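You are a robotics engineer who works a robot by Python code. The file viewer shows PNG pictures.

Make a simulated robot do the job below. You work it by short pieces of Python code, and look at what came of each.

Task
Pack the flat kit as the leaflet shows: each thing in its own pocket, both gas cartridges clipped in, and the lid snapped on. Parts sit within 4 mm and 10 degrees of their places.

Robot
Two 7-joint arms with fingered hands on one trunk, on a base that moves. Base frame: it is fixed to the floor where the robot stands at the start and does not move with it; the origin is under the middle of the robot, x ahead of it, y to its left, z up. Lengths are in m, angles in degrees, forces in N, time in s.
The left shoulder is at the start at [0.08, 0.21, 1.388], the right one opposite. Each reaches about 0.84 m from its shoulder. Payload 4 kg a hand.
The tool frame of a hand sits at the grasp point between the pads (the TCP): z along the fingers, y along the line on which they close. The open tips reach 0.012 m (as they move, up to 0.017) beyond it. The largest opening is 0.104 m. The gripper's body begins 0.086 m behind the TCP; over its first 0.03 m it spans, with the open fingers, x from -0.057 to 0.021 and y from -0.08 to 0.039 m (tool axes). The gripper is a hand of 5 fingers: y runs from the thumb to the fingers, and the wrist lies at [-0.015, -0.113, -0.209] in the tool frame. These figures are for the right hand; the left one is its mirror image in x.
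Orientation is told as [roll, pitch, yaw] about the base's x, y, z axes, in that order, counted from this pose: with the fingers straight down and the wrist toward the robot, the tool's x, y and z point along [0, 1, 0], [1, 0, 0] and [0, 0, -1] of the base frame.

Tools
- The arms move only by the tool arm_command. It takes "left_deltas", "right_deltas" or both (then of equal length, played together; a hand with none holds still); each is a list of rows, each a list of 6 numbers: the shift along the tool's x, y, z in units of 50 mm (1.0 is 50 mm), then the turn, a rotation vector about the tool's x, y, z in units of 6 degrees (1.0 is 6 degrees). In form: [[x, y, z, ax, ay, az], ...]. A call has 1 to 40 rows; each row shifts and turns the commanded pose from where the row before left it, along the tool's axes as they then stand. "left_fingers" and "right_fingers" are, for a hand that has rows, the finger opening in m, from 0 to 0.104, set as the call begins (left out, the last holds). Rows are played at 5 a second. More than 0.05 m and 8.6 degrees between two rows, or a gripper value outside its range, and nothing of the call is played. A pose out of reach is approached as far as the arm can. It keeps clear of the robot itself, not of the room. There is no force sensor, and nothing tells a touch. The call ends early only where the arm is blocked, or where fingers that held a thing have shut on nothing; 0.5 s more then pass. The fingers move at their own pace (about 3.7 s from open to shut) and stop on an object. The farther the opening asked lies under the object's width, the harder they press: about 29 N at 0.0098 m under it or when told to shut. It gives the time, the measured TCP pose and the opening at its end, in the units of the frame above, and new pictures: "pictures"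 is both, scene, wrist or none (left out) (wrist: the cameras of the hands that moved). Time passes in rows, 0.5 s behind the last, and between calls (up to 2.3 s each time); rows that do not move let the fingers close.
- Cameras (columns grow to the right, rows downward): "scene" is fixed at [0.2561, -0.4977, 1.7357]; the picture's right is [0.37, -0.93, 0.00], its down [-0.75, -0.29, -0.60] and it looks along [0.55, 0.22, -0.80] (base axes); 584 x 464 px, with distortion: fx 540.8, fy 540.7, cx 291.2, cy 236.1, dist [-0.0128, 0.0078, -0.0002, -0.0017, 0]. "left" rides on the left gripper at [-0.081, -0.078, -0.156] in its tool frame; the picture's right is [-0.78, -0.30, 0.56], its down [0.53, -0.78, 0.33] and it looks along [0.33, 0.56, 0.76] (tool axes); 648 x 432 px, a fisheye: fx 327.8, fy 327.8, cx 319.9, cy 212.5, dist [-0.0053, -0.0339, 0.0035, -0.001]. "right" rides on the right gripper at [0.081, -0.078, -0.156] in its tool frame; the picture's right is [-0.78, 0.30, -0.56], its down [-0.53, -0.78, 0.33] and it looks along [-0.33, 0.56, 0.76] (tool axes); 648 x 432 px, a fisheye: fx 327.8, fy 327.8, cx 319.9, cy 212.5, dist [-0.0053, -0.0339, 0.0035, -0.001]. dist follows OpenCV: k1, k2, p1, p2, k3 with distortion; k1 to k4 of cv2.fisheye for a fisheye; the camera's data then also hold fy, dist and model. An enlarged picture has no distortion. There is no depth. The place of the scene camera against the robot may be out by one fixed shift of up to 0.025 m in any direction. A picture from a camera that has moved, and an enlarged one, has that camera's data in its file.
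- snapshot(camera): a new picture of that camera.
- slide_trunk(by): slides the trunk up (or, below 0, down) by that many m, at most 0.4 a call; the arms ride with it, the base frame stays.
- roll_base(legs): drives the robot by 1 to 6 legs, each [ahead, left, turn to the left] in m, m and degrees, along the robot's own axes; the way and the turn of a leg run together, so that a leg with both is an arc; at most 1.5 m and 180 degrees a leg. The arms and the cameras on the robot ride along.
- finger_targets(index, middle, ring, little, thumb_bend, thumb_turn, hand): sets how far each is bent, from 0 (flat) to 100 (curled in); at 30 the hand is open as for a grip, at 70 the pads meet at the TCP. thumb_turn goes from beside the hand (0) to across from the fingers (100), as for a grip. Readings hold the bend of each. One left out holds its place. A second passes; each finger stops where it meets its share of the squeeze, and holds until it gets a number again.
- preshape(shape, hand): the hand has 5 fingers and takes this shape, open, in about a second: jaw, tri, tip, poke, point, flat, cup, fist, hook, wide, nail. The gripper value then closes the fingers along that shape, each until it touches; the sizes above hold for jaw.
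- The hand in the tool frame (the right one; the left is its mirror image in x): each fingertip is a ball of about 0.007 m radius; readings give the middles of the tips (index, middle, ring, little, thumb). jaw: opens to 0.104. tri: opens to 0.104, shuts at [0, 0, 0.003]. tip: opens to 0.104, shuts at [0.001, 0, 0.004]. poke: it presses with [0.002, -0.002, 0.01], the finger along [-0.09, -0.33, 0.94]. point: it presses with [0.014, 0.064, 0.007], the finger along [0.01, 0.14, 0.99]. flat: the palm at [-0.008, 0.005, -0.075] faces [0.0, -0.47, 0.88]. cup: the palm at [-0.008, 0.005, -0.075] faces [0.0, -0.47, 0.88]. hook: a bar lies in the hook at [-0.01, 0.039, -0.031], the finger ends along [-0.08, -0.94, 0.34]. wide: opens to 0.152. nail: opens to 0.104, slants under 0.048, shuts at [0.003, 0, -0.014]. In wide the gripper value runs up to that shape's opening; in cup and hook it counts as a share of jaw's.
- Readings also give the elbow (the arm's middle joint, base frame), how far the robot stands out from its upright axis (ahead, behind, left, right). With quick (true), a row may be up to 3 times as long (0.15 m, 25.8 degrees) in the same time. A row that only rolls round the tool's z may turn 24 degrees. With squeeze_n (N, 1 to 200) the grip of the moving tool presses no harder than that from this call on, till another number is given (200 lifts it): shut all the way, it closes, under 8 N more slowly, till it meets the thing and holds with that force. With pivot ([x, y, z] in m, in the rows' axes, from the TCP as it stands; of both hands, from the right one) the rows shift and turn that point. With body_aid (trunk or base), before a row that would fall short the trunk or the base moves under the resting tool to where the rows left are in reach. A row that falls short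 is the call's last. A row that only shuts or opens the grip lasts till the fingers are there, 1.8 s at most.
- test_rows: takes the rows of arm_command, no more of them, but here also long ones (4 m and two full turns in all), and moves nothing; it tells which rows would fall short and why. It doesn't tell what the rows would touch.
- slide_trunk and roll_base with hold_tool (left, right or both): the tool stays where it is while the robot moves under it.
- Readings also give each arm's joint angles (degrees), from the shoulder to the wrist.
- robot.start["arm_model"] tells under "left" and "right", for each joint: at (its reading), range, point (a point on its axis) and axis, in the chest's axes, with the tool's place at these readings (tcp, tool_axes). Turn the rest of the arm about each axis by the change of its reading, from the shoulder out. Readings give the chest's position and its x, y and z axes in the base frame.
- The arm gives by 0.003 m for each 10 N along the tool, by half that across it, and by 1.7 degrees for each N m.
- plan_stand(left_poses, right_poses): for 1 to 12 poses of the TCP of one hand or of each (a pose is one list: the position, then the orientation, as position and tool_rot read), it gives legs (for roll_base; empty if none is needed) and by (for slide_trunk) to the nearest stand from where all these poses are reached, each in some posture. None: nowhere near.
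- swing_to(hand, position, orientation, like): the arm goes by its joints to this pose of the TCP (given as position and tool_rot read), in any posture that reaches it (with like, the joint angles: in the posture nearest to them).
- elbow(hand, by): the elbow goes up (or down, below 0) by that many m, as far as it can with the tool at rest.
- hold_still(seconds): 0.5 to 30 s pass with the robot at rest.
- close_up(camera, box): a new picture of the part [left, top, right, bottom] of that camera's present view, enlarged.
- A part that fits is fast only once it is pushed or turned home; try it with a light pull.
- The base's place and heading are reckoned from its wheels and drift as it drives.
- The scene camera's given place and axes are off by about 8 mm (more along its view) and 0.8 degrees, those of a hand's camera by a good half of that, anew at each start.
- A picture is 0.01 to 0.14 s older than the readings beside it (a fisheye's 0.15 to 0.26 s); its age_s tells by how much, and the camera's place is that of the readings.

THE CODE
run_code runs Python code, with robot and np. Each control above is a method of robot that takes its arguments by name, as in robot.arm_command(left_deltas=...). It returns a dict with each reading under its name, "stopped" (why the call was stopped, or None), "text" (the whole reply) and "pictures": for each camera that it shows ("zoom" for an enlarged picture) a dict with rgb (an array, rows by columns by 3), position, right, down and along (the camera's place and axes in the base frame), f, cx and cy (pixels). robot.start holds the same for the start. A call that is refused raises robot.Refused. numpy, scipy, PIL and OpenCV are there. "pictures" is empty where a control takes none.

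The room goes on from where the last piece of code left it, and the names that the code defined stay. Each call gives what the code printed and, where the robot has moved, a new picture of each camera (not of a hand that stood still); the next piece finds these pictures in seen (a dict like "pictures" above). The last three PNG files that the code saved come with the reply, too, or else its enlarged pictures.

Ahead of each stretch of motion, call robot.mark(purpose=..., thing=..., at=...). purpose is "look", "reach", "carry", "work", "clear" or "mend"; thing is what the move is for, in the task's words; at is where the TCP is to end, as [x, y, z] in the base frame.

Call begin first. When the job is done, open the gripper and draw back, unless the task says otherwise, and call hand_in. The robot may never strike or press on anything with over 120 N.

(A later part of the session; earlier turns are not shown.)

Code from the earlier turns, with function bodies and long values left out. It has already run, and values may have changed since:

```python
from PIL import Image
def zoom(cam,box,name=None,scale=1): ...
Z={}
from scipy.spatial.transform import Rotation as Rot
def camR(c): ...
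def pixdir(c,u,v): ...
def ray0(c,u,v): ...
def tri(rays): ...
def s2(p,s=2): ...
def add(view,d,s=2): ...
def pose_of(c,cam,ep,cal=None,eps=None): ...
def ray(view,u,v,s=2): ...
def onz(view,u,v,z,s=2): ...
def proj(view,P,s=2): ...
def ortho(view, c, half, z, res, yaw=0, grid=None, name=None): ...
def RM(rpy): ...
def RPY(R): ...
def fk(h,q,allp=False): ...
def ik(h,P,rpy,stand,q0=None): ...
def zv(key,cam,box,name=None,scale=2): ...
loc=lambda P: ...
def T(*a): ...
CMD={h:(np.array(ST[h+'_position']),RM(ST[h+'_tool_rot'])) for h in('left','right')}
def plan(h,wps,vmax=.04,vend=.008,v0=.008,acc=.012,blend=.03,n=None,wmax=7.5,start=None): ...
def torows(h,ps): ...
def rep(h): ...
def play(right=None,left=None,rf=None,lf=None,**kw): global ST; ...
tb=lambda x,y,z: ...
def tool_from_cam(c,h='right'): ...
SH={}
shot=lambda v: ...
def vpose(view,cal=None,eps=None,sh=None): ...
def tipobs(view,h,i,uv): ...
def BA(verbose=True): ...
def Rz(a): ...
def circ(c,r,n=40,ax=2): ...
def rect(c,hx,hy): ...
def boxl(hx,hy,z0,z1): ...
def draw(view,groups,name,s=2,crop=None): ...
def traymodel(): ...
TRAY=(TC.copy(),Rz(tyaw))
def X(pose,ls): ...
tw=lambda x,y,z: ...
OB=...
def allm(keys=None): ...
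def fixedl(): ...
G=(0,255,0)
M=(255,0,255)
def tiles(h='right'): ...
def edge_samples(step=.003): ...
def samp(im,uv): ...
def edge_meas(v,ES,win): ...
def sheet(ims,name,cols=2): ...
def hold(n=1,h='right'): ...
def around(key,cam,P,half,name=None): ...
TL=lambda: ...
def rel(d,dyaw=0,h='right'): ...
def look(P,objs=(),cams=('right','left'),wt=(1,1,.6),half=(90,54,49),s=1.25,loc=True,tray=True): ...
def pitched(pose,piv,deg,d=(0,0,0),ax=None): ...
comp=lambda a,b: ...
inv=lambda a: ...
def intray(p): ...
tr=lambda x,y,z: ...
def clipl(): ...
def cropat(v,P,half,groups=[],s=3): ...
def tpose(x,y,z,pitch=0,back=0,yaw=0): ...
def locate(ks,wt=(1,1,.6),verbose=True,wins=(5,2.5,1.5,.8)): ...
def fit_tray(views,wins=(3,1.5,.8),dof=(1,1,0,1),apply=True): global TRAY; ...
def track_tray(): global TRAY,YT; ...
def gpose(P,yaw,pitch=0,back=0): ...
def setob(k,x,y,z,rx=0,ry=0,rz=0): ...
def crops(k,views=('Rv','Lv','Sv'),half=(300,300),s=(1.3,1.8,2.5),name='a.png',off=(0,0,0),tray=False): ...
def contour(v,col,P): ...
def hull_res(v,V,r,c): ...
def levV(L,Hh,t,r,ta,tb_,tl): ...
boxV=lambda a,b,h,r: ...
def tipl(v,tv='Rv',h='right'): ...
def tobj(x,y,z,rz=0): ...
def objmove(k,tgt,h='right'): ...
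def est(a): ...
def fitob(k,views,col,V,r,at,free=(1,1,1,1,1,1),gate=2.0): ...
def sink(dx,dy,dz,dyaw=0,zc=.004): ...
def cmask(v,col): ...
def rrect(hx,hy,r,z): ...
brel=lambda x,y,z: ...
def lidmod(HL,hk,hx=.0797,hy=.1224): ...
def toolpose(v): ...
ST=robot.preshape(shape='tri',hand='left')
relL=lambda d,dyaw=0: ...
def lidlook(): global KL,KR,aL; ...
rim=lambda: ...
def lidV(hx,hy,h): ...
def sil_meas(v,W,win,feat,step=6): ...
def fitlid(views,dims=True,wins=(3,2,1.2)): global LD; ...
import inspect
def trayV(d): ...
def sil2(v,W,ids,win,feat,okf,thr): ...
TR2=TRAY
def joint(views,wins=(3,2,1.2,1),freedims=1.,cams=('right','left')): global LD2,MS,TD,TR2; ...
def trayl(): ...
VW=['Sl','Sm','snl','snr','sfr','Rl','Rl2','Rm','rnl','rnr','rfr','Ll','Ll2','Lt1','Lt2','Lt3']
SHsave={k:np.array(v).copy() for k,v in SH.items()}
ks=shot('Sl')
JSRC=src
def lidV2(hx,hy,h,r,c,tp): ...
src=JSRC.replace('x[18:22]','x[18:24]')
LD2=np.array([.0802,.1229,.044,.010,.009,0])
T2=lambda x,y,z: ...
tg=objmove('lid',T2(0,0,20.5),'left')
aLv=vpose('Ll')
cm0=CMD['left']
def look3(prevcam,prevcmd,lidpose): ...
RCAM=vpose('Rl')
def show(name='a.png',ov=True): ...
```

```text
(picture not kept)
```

```python
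t1=objmove('lid',T2(0,0.1,19.5),'left');t2=objmove('lid',T2(0,0.1,13.5),'left');print(t2[0],RPY(t2[1]))
aLv=vpose('Ll');cm0=CMD['left']
play(left=[t1]+plan('left',[t2],n=3,start=t1))
look3(aLv,cm0,T2(0,0,14))
joint(VW,wins=(4,3,2,1.2),freedims=0.)
show()
```

```text
[ 0.758  -0.1537  0.8925] [  0.4068  -1.4261 -12.5043]
left t 176.3 stop None pos [0.7565, -0.1512, 0.893] rot [0.6, -1.5, -12.8] err mm [-1.5  2.5  0.5] cmdrot [  0.4  -1.4 -12.5] w 0.0098
  tips [[-0.0091, 0.0117, 0.0051], [0.0094, 0.0132, 0.0039], [0.0261, -0.0044, -0.0665], [0.0373, -0.0065, -0.0696], [-0.0009, -0.0135, 0.0021]] bend [65.0, 66.0, 100.0, 100.0, 66.0, 100.0] q [-57.0, 43.8, -15.3, 54.5, -27.4, -90.4, 78.3] chest [0.4749, 0.2144, 1.2715]
["left joints allow a turn about the tool's z of: [160.0, -40.0]"]
lid in tray [-0.5 -0.1 13.6] [-0.25  0.11 -0.42] tray moved (array([0.8, 0.8, 0. ]), array([0., 0., 0.]))
 TD [ 76.4 118.5  17.9  80.2 122.    9.9  70.1 111.9   8.7] LD [ 80.2 122.8  44.3  10.    9.5  -0.2]
  scene {'l': (504, 0.12), 't': (446, 0.14), 'm': (109, 0.26)} 
  right {'l': (650, 0.13), 't': (428, 0.06), 'm': (273, 0.05)} [-5.7  0.4 -1.3 -1.1 -0.5  0.4]
  left {'l': (387, 0.25), 't': (211, 0.11), 'm': (238, 0.09)} [-4.3 -1.9 -0.7 -0.9 -2.8 -1.4]
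at 176 s; pictures: scene, left, a.png
```

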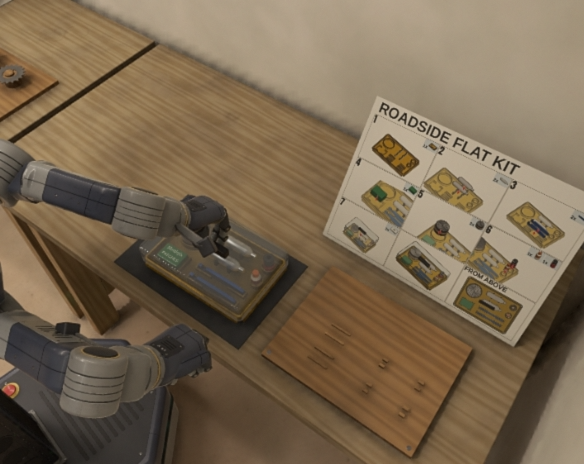

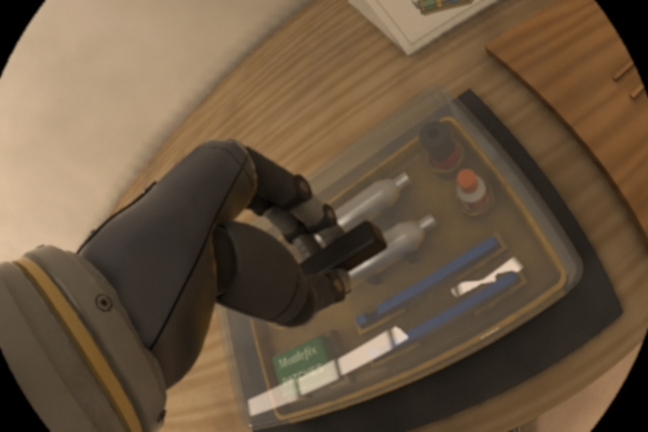

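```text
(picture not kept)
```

```python
seat=objmove('lid',comp(TR2,(np.array([-.0001,0,.0112]),Rz(179.85))),'left');print(seat[0],RPY(seat[1]))
SEAT=seat
dn=lambda d:(SEAT[0]-np.array([0,0,d/1000]),SEAT[1])
robot.mark(purpose='work',thing='lid',at=[float(x) for x in seat[0]])
aLv=vpose('Ll');cm0=CMD['left']
play(left=[seat]+plan('left',[dn(13)],n=5,start=seat),lf=0,squeeze_n=25)
keep=CMD['left'];CMD['left']=dn(3);look3(aLv,cm0,T2(0,0,11.5));CMD['left']=keep
joint(VW,wins=(4,3,2,1.2),freedims=0.)
zv('Rh','right',[230,10,330,110])
show('a.png',False);draw('Rh',[],'b.png',s=1)
```

```text
[ 0.7582 -0.1539  0.8901] [  0.6615  -1.532  -12.2361]
left t 177.7 stop None pos [0.7567, -0.1515, 0.8904] rot [0.1, -2.1, -12.7] err mm [-1.5  2.4 13.3] cmdrot [  0.7  -1.5 -12.2] w 0.0084
  tips [[-0.0091, 0.0117, 0.0051], [0.0087, 0.0124, 0.0044], [0.0261, -0.0044, -0.0665], [0.0373, -0.0065, -0.0696], [-0.0002, -0.0134, 0.0031]] bend [65.0, 66.0, 100.0, 100.0, 65.0, 100.0] q [-57.2, 43.9, -15.4, 53.3, -27.9, -89.4, 79.3] chest [0.4723, 0.2175, 1.2732]
["left joints allow a turn about the tool's z of: [150.0, -40.0]"]
lid in tray [-0.4 -0.3 12.9] [-0.05 -0.06 -0.43] tray moved (array([0.8, 0.7, 0. ]), array([ 0.,  0., -0.]))
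 TD [ 76.4 118.5  17.9  80.2 122.    9.9  70.1 111.9   8.7] LD [ 80.2 122.8  44.3  10.    9.5  -0.2]
  scene {'l': (503, 0.15), 't': (434, 0.14), 'm': (129, 0.36)} 
  right {'l': (651, 0.14), 't': (424, 0.07), 'm': (316, 0.06)} [-5.7 -0.5 -0.7 -0.5 -0.2 -0.4]
  left {'l': (364, 0.27), 't': (224, 0.11), 'm': (249, 0.11)} [-4.7 -0.7 -0.4  0.8 -3.3 -2.4]
at 178 s; pictures: scene, a.png, b.png
```

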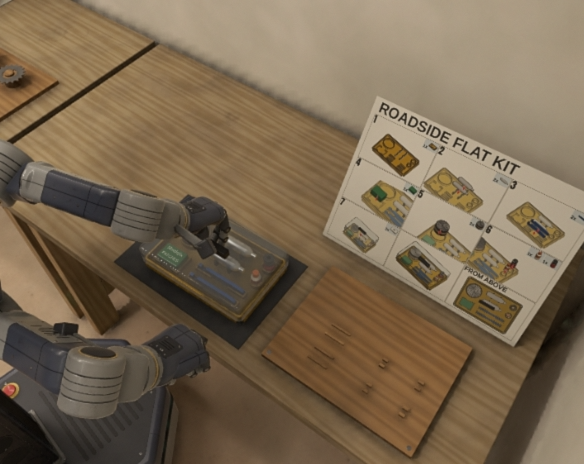

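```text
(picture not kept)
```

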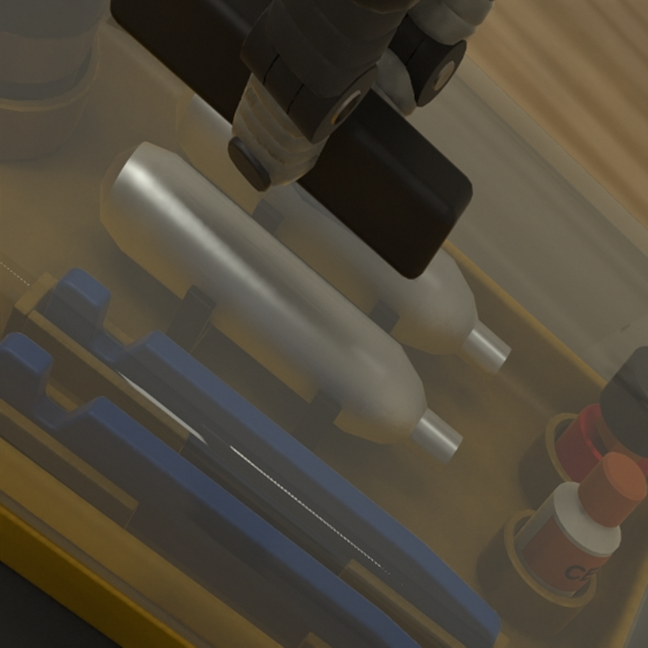

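```python
ref={k:Z[k]['rgb'].copy() for k in('snl','snr','sfr','rnl','rnr','rfr')};TRref=TR2;LIDref=OB['lid'][1]
aLv=vpose('Ll');cm0=dn(0)
play(left=plan('left',[dn(-7)],n=6,v0=.006,vend=.002,vmax=.006))
look3(aLv,cm0,(LIDref[0]+np.array([0,0,.003]),LIDref[1]))
src=JSRC.replace('x[18:22]','x[18:24]');exec(src);ZF=1
joint(VW,wins=(4,3,2,1.6,1.2),freedims=0.)
print('lid moved',(OB['lid'][1][0]-LIDref[0])*1000)
sheet([Image.fromarray(ref[k]) for k in('snl','snr','sfr')]+[Image.fromarray(Z[k]['rgb']) for k in('snl','snr','sfr')],'a.png',3)
sheet([Image.fromarray(ref[k]) for k in('rnl','rnr','rfr')]+[Image.fromarray(Z[k]['rgb']) for k in('rnl','rnr','rfr')],'b.png',3)
```

```text
left t 179.3 stop None pos [0.7563, -0.1517, 0.8939] rot [0.7, -1.6, -12.5] err mm [-1.9  2.2 -3.2] cmdrot [  0.7  -1.5 -12.2] w 0.0074
  tips [[-0.0089, 0.0119, 0.0057], [0.0087, 0.0124, 0.0044], [0.0261, -0.0044, -0.0665], [0.0373, -0.0065, -0.0696], [-0.0008, -0.0131, 0.0028]] bend [65.0, 66.0, 100.0, 100.0, 66.0, 100.0] q [-57.1, 44.1, -15.3, 54.4, -27.6, -91.0, 78.4] chest [0.4736, 0.2147, 1.2718]
["left joints allow a turn about the tool's z of: [160.0, -40.0]"]
lid in tray [-0.4 -0.  12.4] [-0.28 -0.13 -0.42] tray moved (array([-0.8,  0.6,  2.3]), array([-0. ,  1.9, -1.1]))
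 TD [ 76.4 118.5  17.9  80.2 122.    9.9  70.1 111.9   8.7] LD [ 80.2 122.8  44.3  10.    9.5  -0.2]
  scene {'l': (516, 0.11), 't': (396, 0.06), 'm': (155, 0.36)} 
  right {'l': (660, 0.14), 't': (376, 0.06), 'm': (240, 0.06)} [-4.   0.3 -0.3 -4.1  0.5  0.2]
  left {'l': (370, 0.16), 't': (228, 0.09), 'm': (235, 0.13)} [-4.4 -0.8 -2.   2.6 -3.  -1.9]
lid moved [-1.0844  0.4021  1.7581]
at 179 s; pictures: scene, left, a.png, b.png
```

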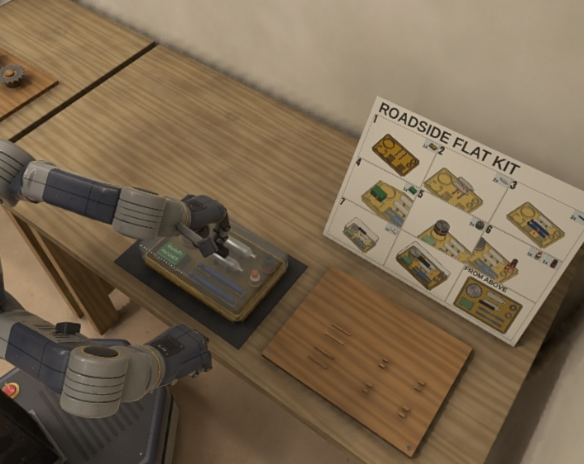

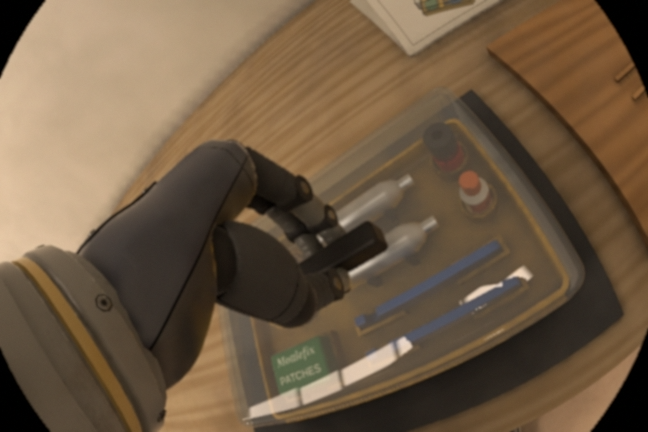

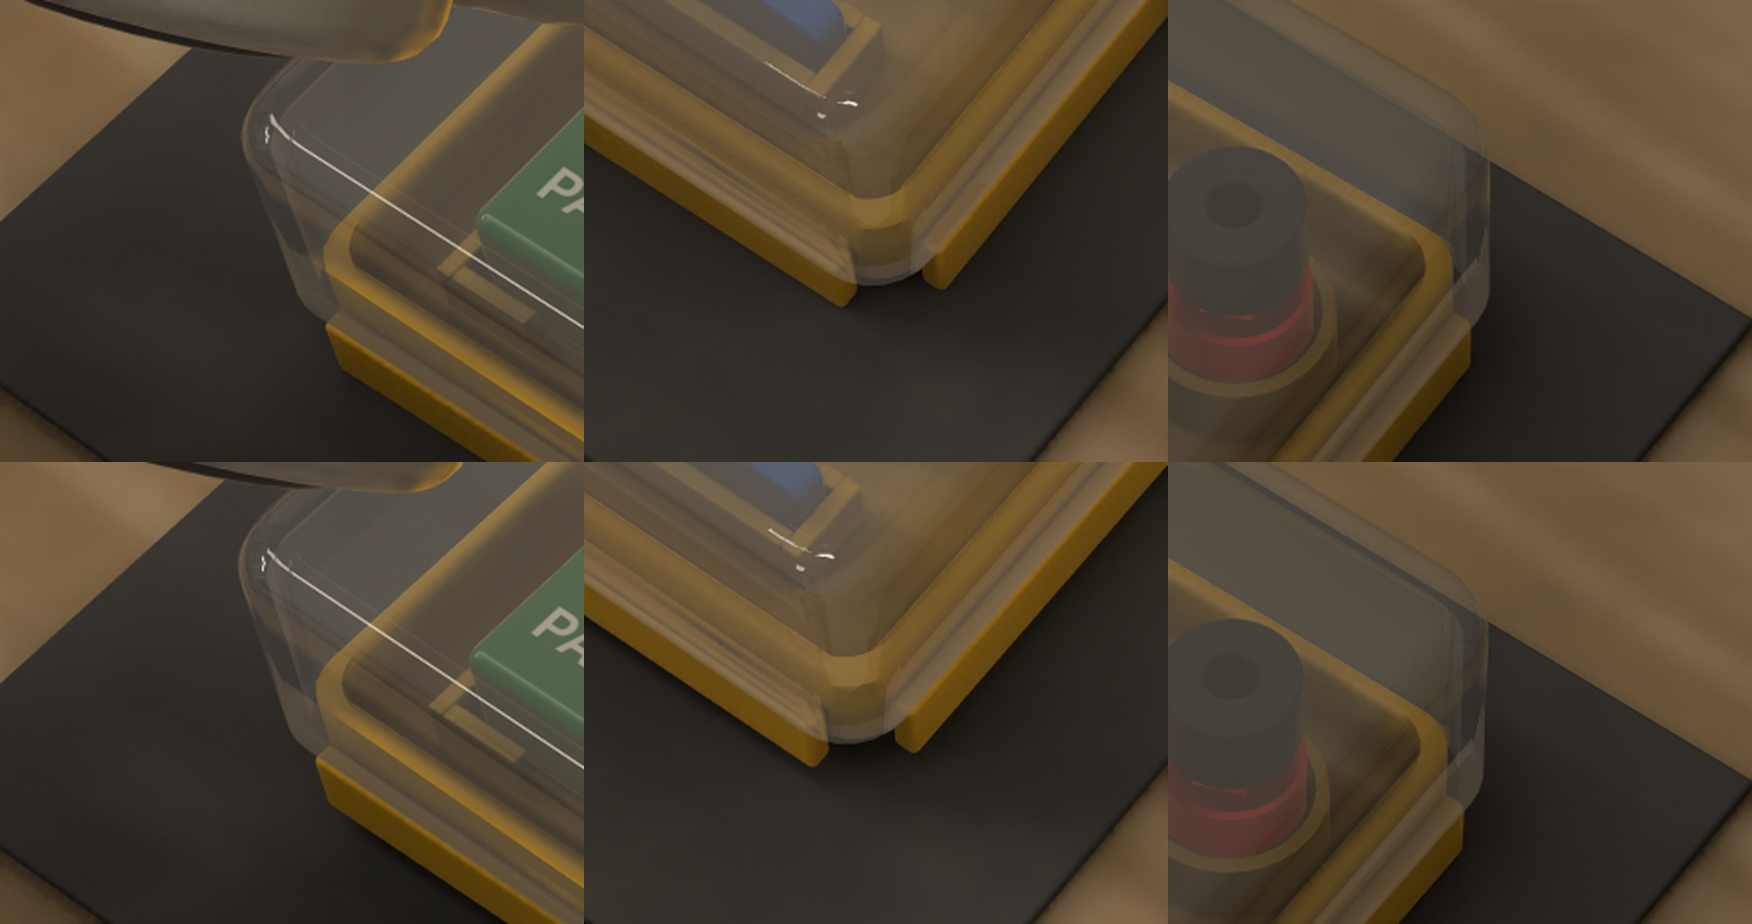

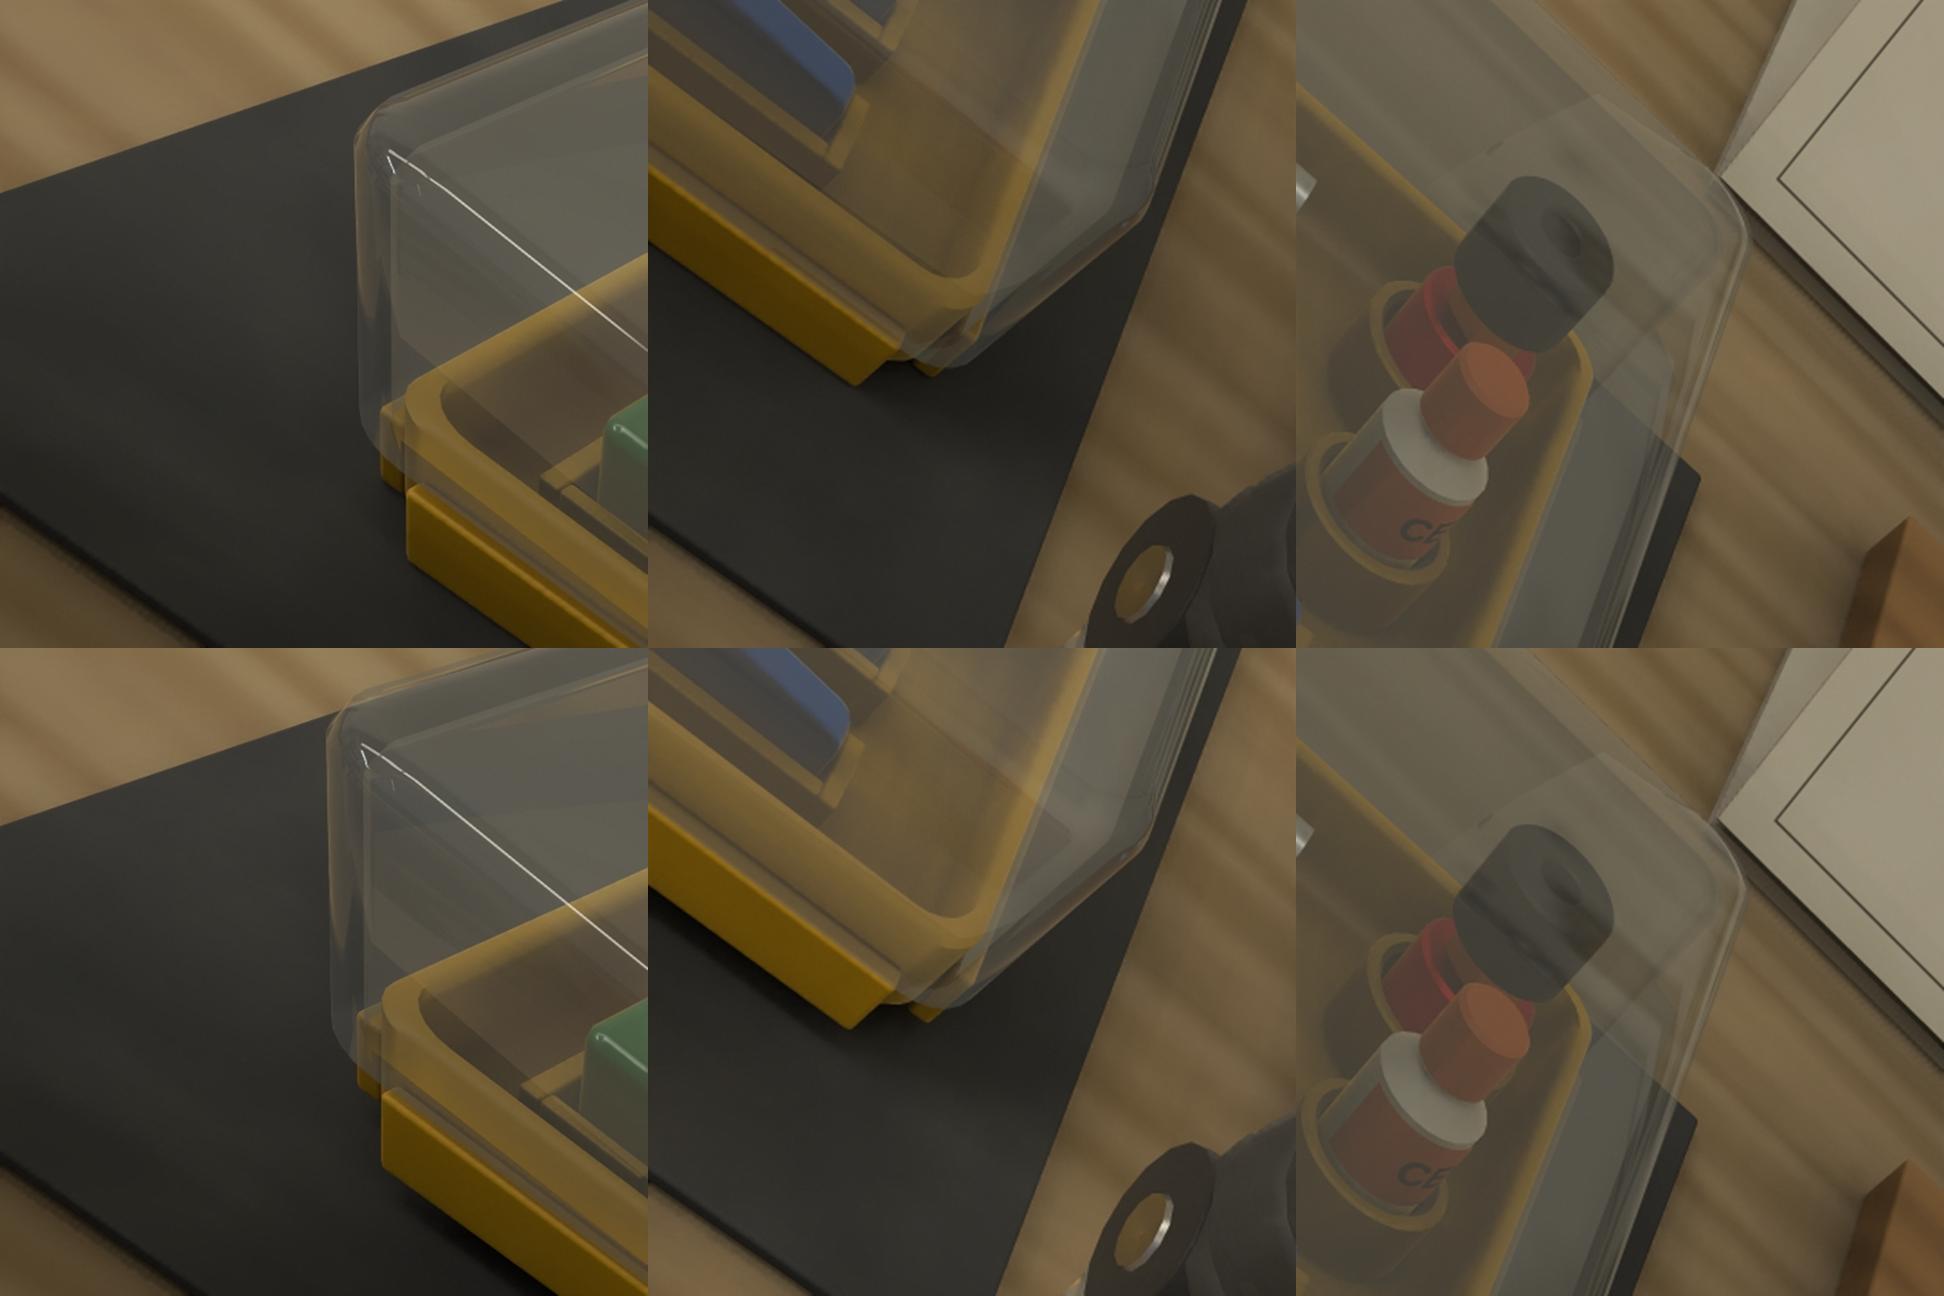

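```python
rest=dn(-2)
up=(rest[0]+np.array([0,0,.05]),rest[1]);away=(rest[0]+np.array([-.01,.14,.12]),RM([0,0,-12]))
ps=[rest]*4+plan('left',[up,away],start=rest,vmax=.035,v0=.006)
print(robot.test_rows(left_deltas=torows('left',[rest]+ps))['text'])
play(left=plan('left',[rest],n=3))
robot.mark(purpose='clear',thing='lid',at=[float(x) for x in away[0]])
play(left=[rest]*4,lf=.036)
if ST['left_fingers'] if False else True:
    print({k:v for k,v in ST.items() if 'left' in k and np.ndim(v)==0})
zv('Rh','right',[230,10,330,110]);draw('Rh',[],'b.png',s=1)
```

```text
every row is in reach
left fingertips at the last pose, as now bent (base frame): [[0.756, -0.024, 1.006], [0.76, -0.006, 1.007], [0.747, 0.015, 1.077], [0.748, 0.026, 1.081], [0.734, -0.01, 1.008]]
left t 180.1 stop None pos [0.7555, -0.1511, 0.8919] rot [0.7, -1.7, -12.6] err mm [-2.7  2.8 -0.2] cmdrot [  0.7  -1.5 -12.2] w 0.0074
  tips [[-0.0099, 0.0108, 0.0053], [0.0087, 0.0124, 0.0044], [0.0261, -0.0044, -0.0665], [0.0373, -0.0065, -0.0696], [-0.0008, -0.0131, 0.0028]] bend [66.0, 66.0, 100.0, 100.0, 65.0, 100.0] q [-57.2, 43.9, -15.4, 54.1, -27.8, -90.5, 78.8] chest [0.4726, 0.2143, 1.2741]
["left joints allow a turn about the tool's z of: [160.0, -40.0]"]
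left t 182.1 stop None pos [0.7559, -0.1513, 0.8921] rot [0.8, -1.8, -12.6] err mm [-2.3  2.6  0. ] cmdrot [  0.7  -1.5 -12.2] w 0.0342
  tips [[-0.0091, 0.0247, 0.0052], [0.0089, 0.0251, 0.0041], [0.0251, -0.0076, -0.055], [0.0362, -0.0072, -0.0615], [0.0002, -0.0264, 0.0025]] bend [55.0, 56.0, 95.0, 96.0, 56.0, 100.0] q [-57.2, 43.9, -15.3, 54.0, -27.7, -90.4, 78.7] chest [0.4727, 0.2145, 1.2741]
["left joints allow a turn about the tool's z of: [160.0, -40.0]"]
{'left_width': 0.0342, 'left_shape': 'tri'}
at 182 s; pictures: scene, left, b.png
```

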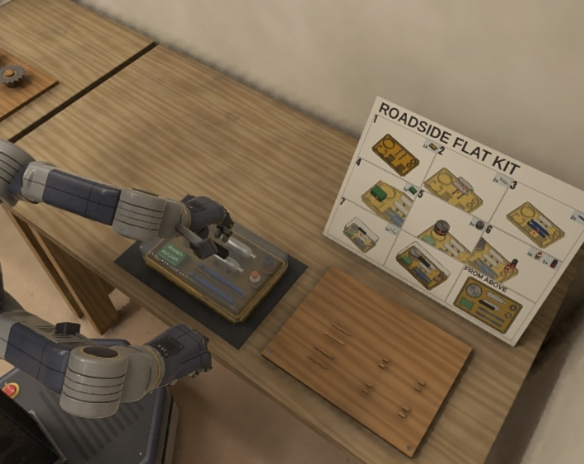

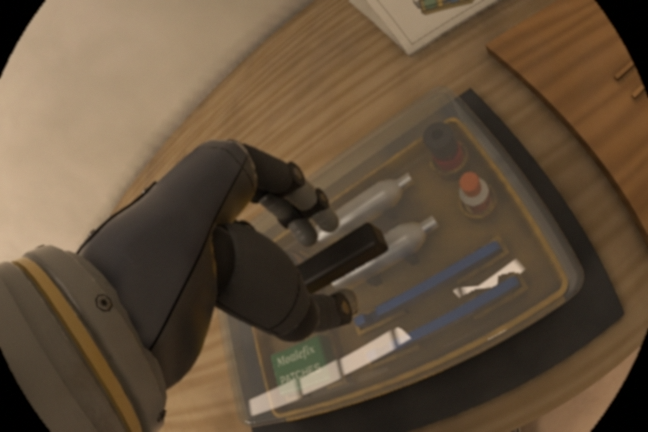

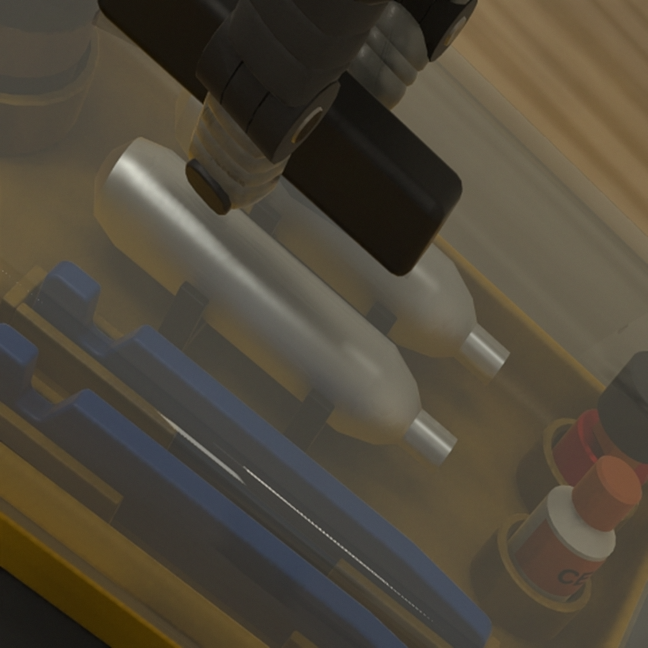

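```python
play(left=plan('left',[up,away],vmax=.035,v0=.006),lf=.06)
zv('Sl','scene',[132,195,300,328]);zv('Sm','scene',[110,190,315,353]);zv('Rl','right',[120,0,360,170]);zv('Rm','right',[90,0,330,230]);zv('Rl2','right',[240,0,400,160])
k=shot('Rl');SH[k]=np.zeros(6);p,R=vpose('Rl');SH[k]=np.r_[RCAM[0]-p,Rot.from_matrix(RCAM[1]@R.T).as_rotvec()]
for cam,h in (('scene',22),('right',30)):
    for nm,P in (('nl',tw(-.075,.118,.025)),('nr',tw(-.075,-.118,.02)),('fr',tw(.075,-.118,.025))): around(cam[0]+nm,cam,P,h)
rl=comp(inv(TR2),OB['lid'][1]);TR2=comp(TRAY,(np.array([-.0003,.0006,0]),Rz(-1)));OB['lid']=('lid',comp(TR2,rl))
joint([v for v in VW if v[0]!='L'],wins=(4,3,2,1.6,1.2),freedims=0.,cams=('right',))
D=comp(TR2,inv(TRref));parts=['cA','cB','lA','lB','box','tube','cem','inf']
for kx in parts: print(kx,intray(OB[kx][1]))
draw('Sl',[],'a.png',s=2)
sheet([draw(v,[(X(D,allm(parts)),G)],None,s=1.6) for v in('Sl','Rl')],'b.png',2)
zv('leaf','scene',[330,190,545,350]);draw('leaf',[],'c.png',s=2)
```

```text
left t 184.2 stop None pos [0.7483, -0.0109, 1.012] rot [0.2, -0.1, -12.2] err mm [ 0.1  3.  -0.1] cmdrot [  0.   0. -12.] w 0.06
  tips [[-0.0099, 0.0371, 0.0047], [0.0091, 0.0378, 0.0044], [0.0251, -0.0076, -0.055], [0.0362, -0.0072, -0.0615], [0.0007, -0.0382, 0.0026]] bend [46.0, 47.0, 95.0, 96.0, 48.0, 100.0] q [-66.1, 31.0, 1.9, 101.2, -41.7, -115.2, 52.4] chest [0.4733, 0.2154, 1.2732]
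["left joints allow a turn about the tool's z of: [270.0, -90.0]"]
lid in tray [-0.7  0.1 12.5] [-0.2  -0.   -0.43] tray moved (array([0.2, 0.7, 0.2]), array([ 0.1,  0.3, -1.4]))
 TD [ 76.4 118.5  17.9  80.2 122.    9.9  70.1 111.9   8.7] LD [ 80.2 122.8  44.3  10.    9.5  -0.2]
  scene {'l': (652, 0.06), 't': (528, 0.07), 'm': (254, 0.46)} 
  right {'l': (695, 0.15), 't': (366, 0.06), 'm': (306, 0.05)} [-4.6  0.2  0.2 -3.4  1.4  1. ]
cA (array([ 10., -18.,  20.]), array([0., 0., 0.]))
cB (array([ 50., -18.,  20.]), array([0., 0., 0.]))
lA (array([-53. , -35. ,   5.3]), array([0., 0., 0.]))
lB (array([-27. , -35. ,   5.3]), array([0., 0., 0.]))
box (array([-42. ,  74.1,   5.3]), array([ 0.,  0., -0.]))
tube (array([29. , 74.1,  5.3]), array([ 0.,  0., -0.]))
cem (array([  7.9, -94. ,   5.3]), array([ 0.,  0., -0.]))
inf (array([ 49. , -94. ,   5.3]), array([0., 0., 0.]))
at 184 s; pictures: scene, left, a.png, c.png
```

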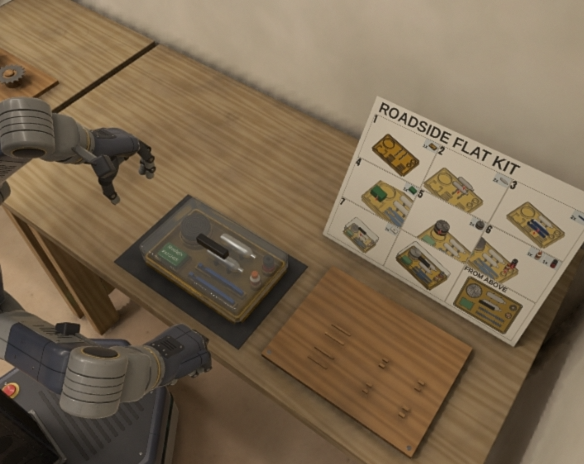

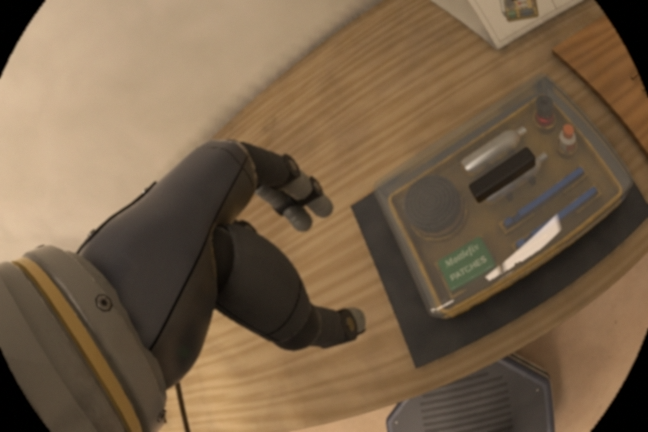

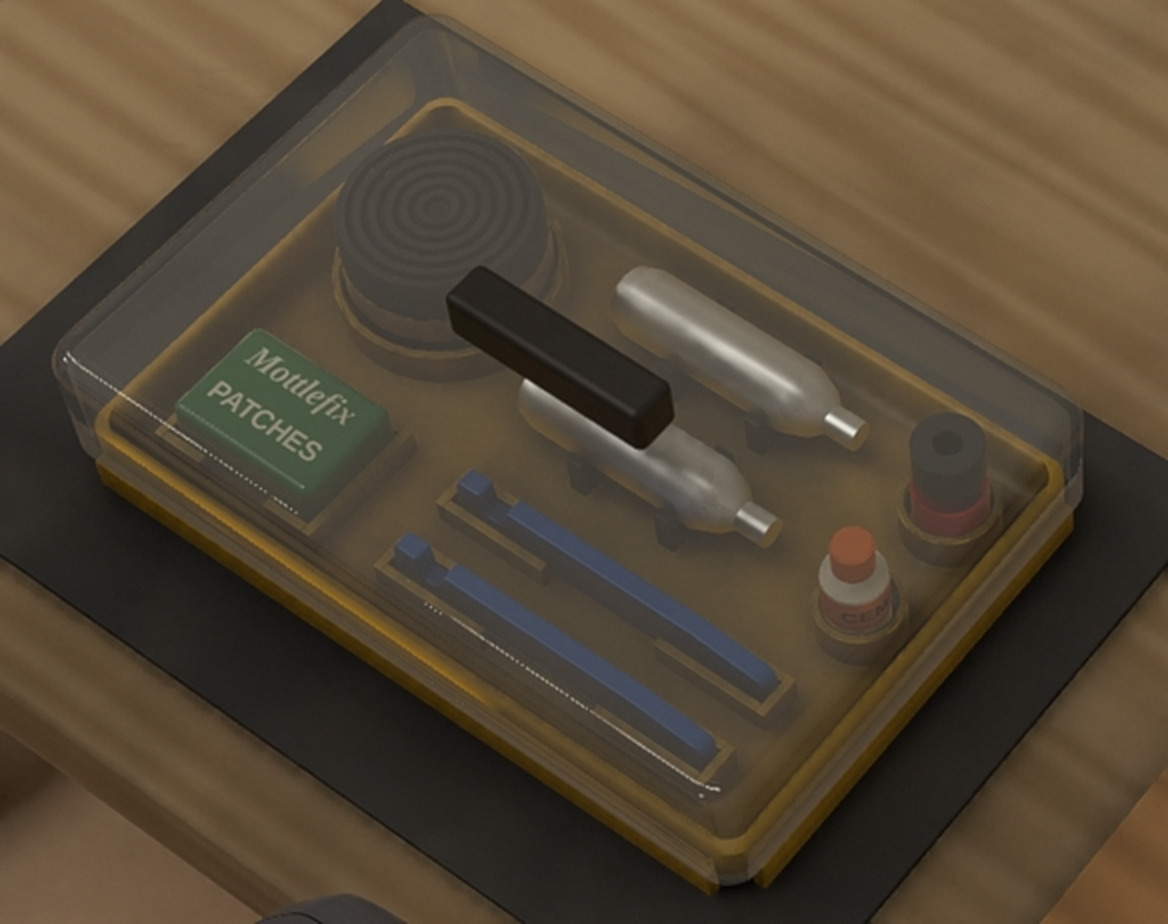

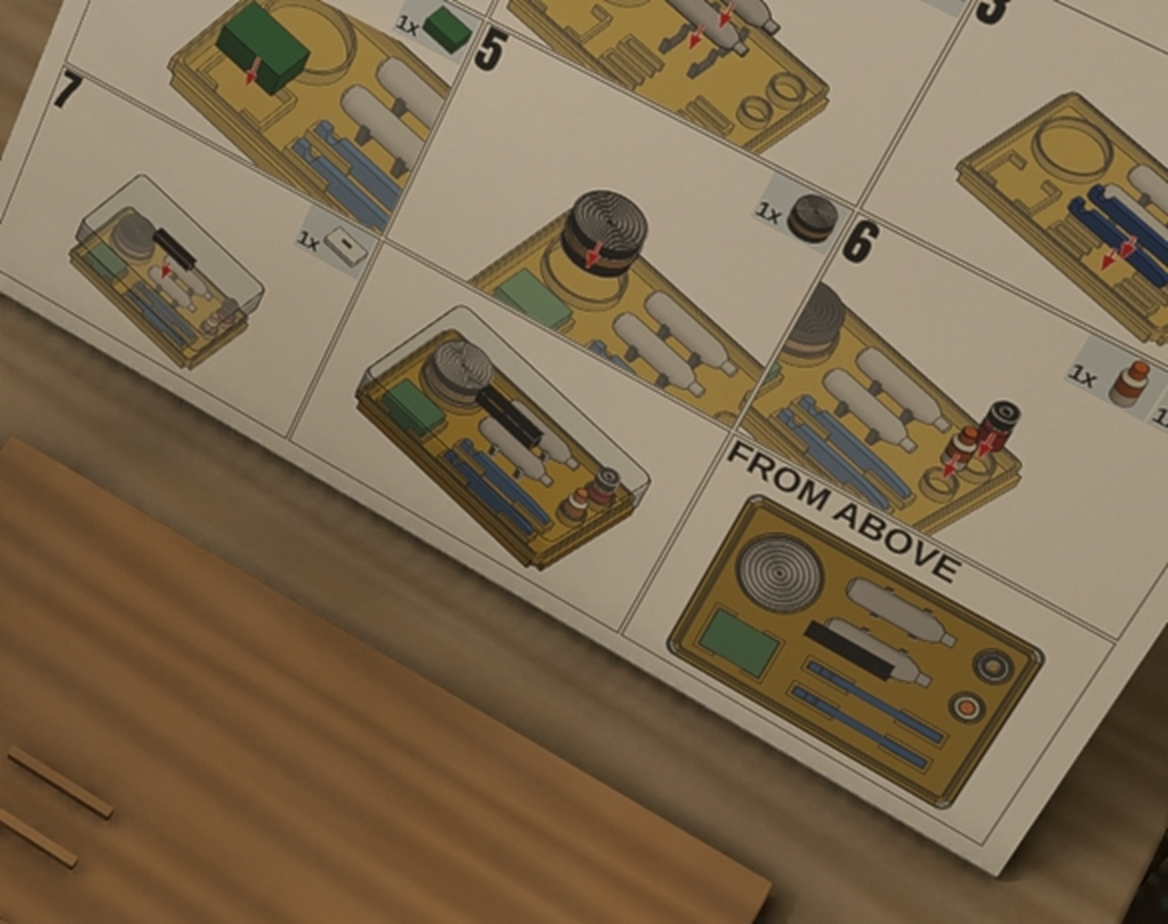

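View /workdir/runs/start0/b.png

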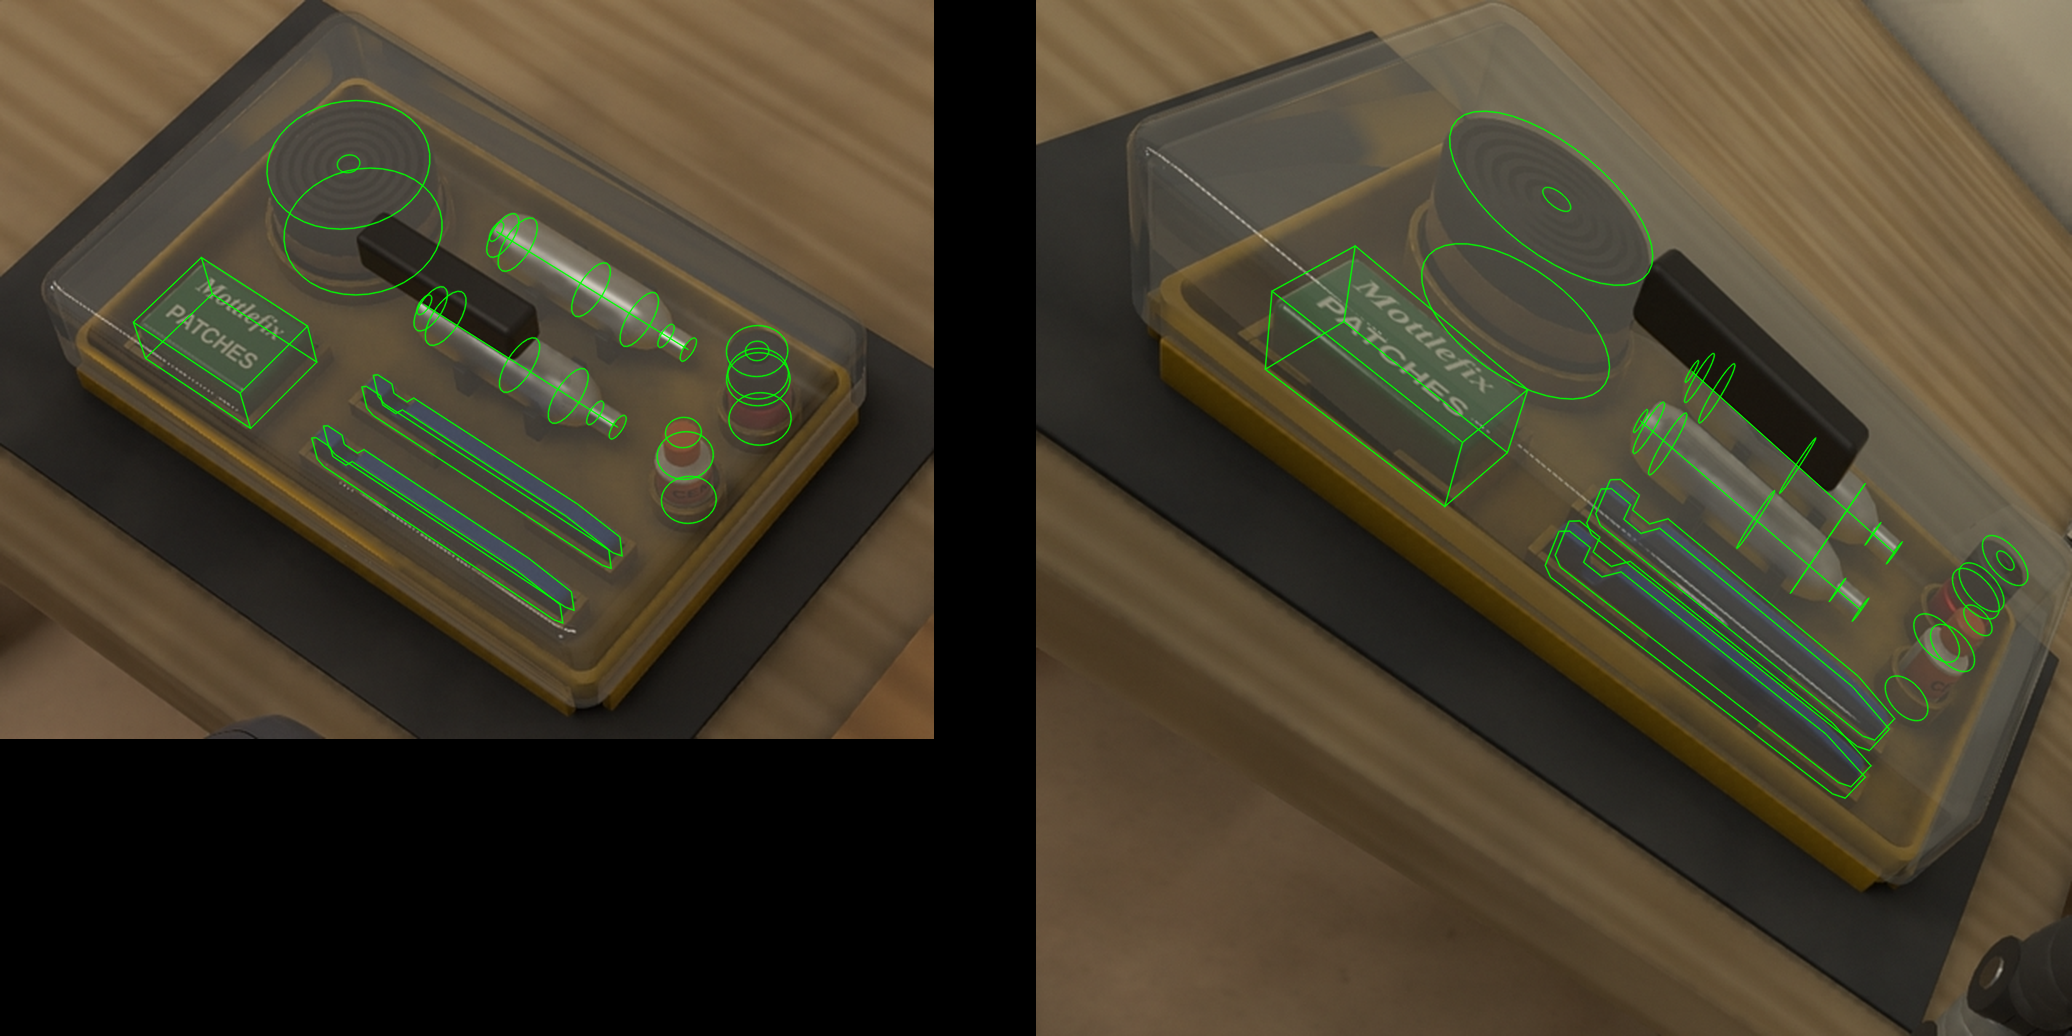

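Request:
hand_in()

```text
Handed in.
```

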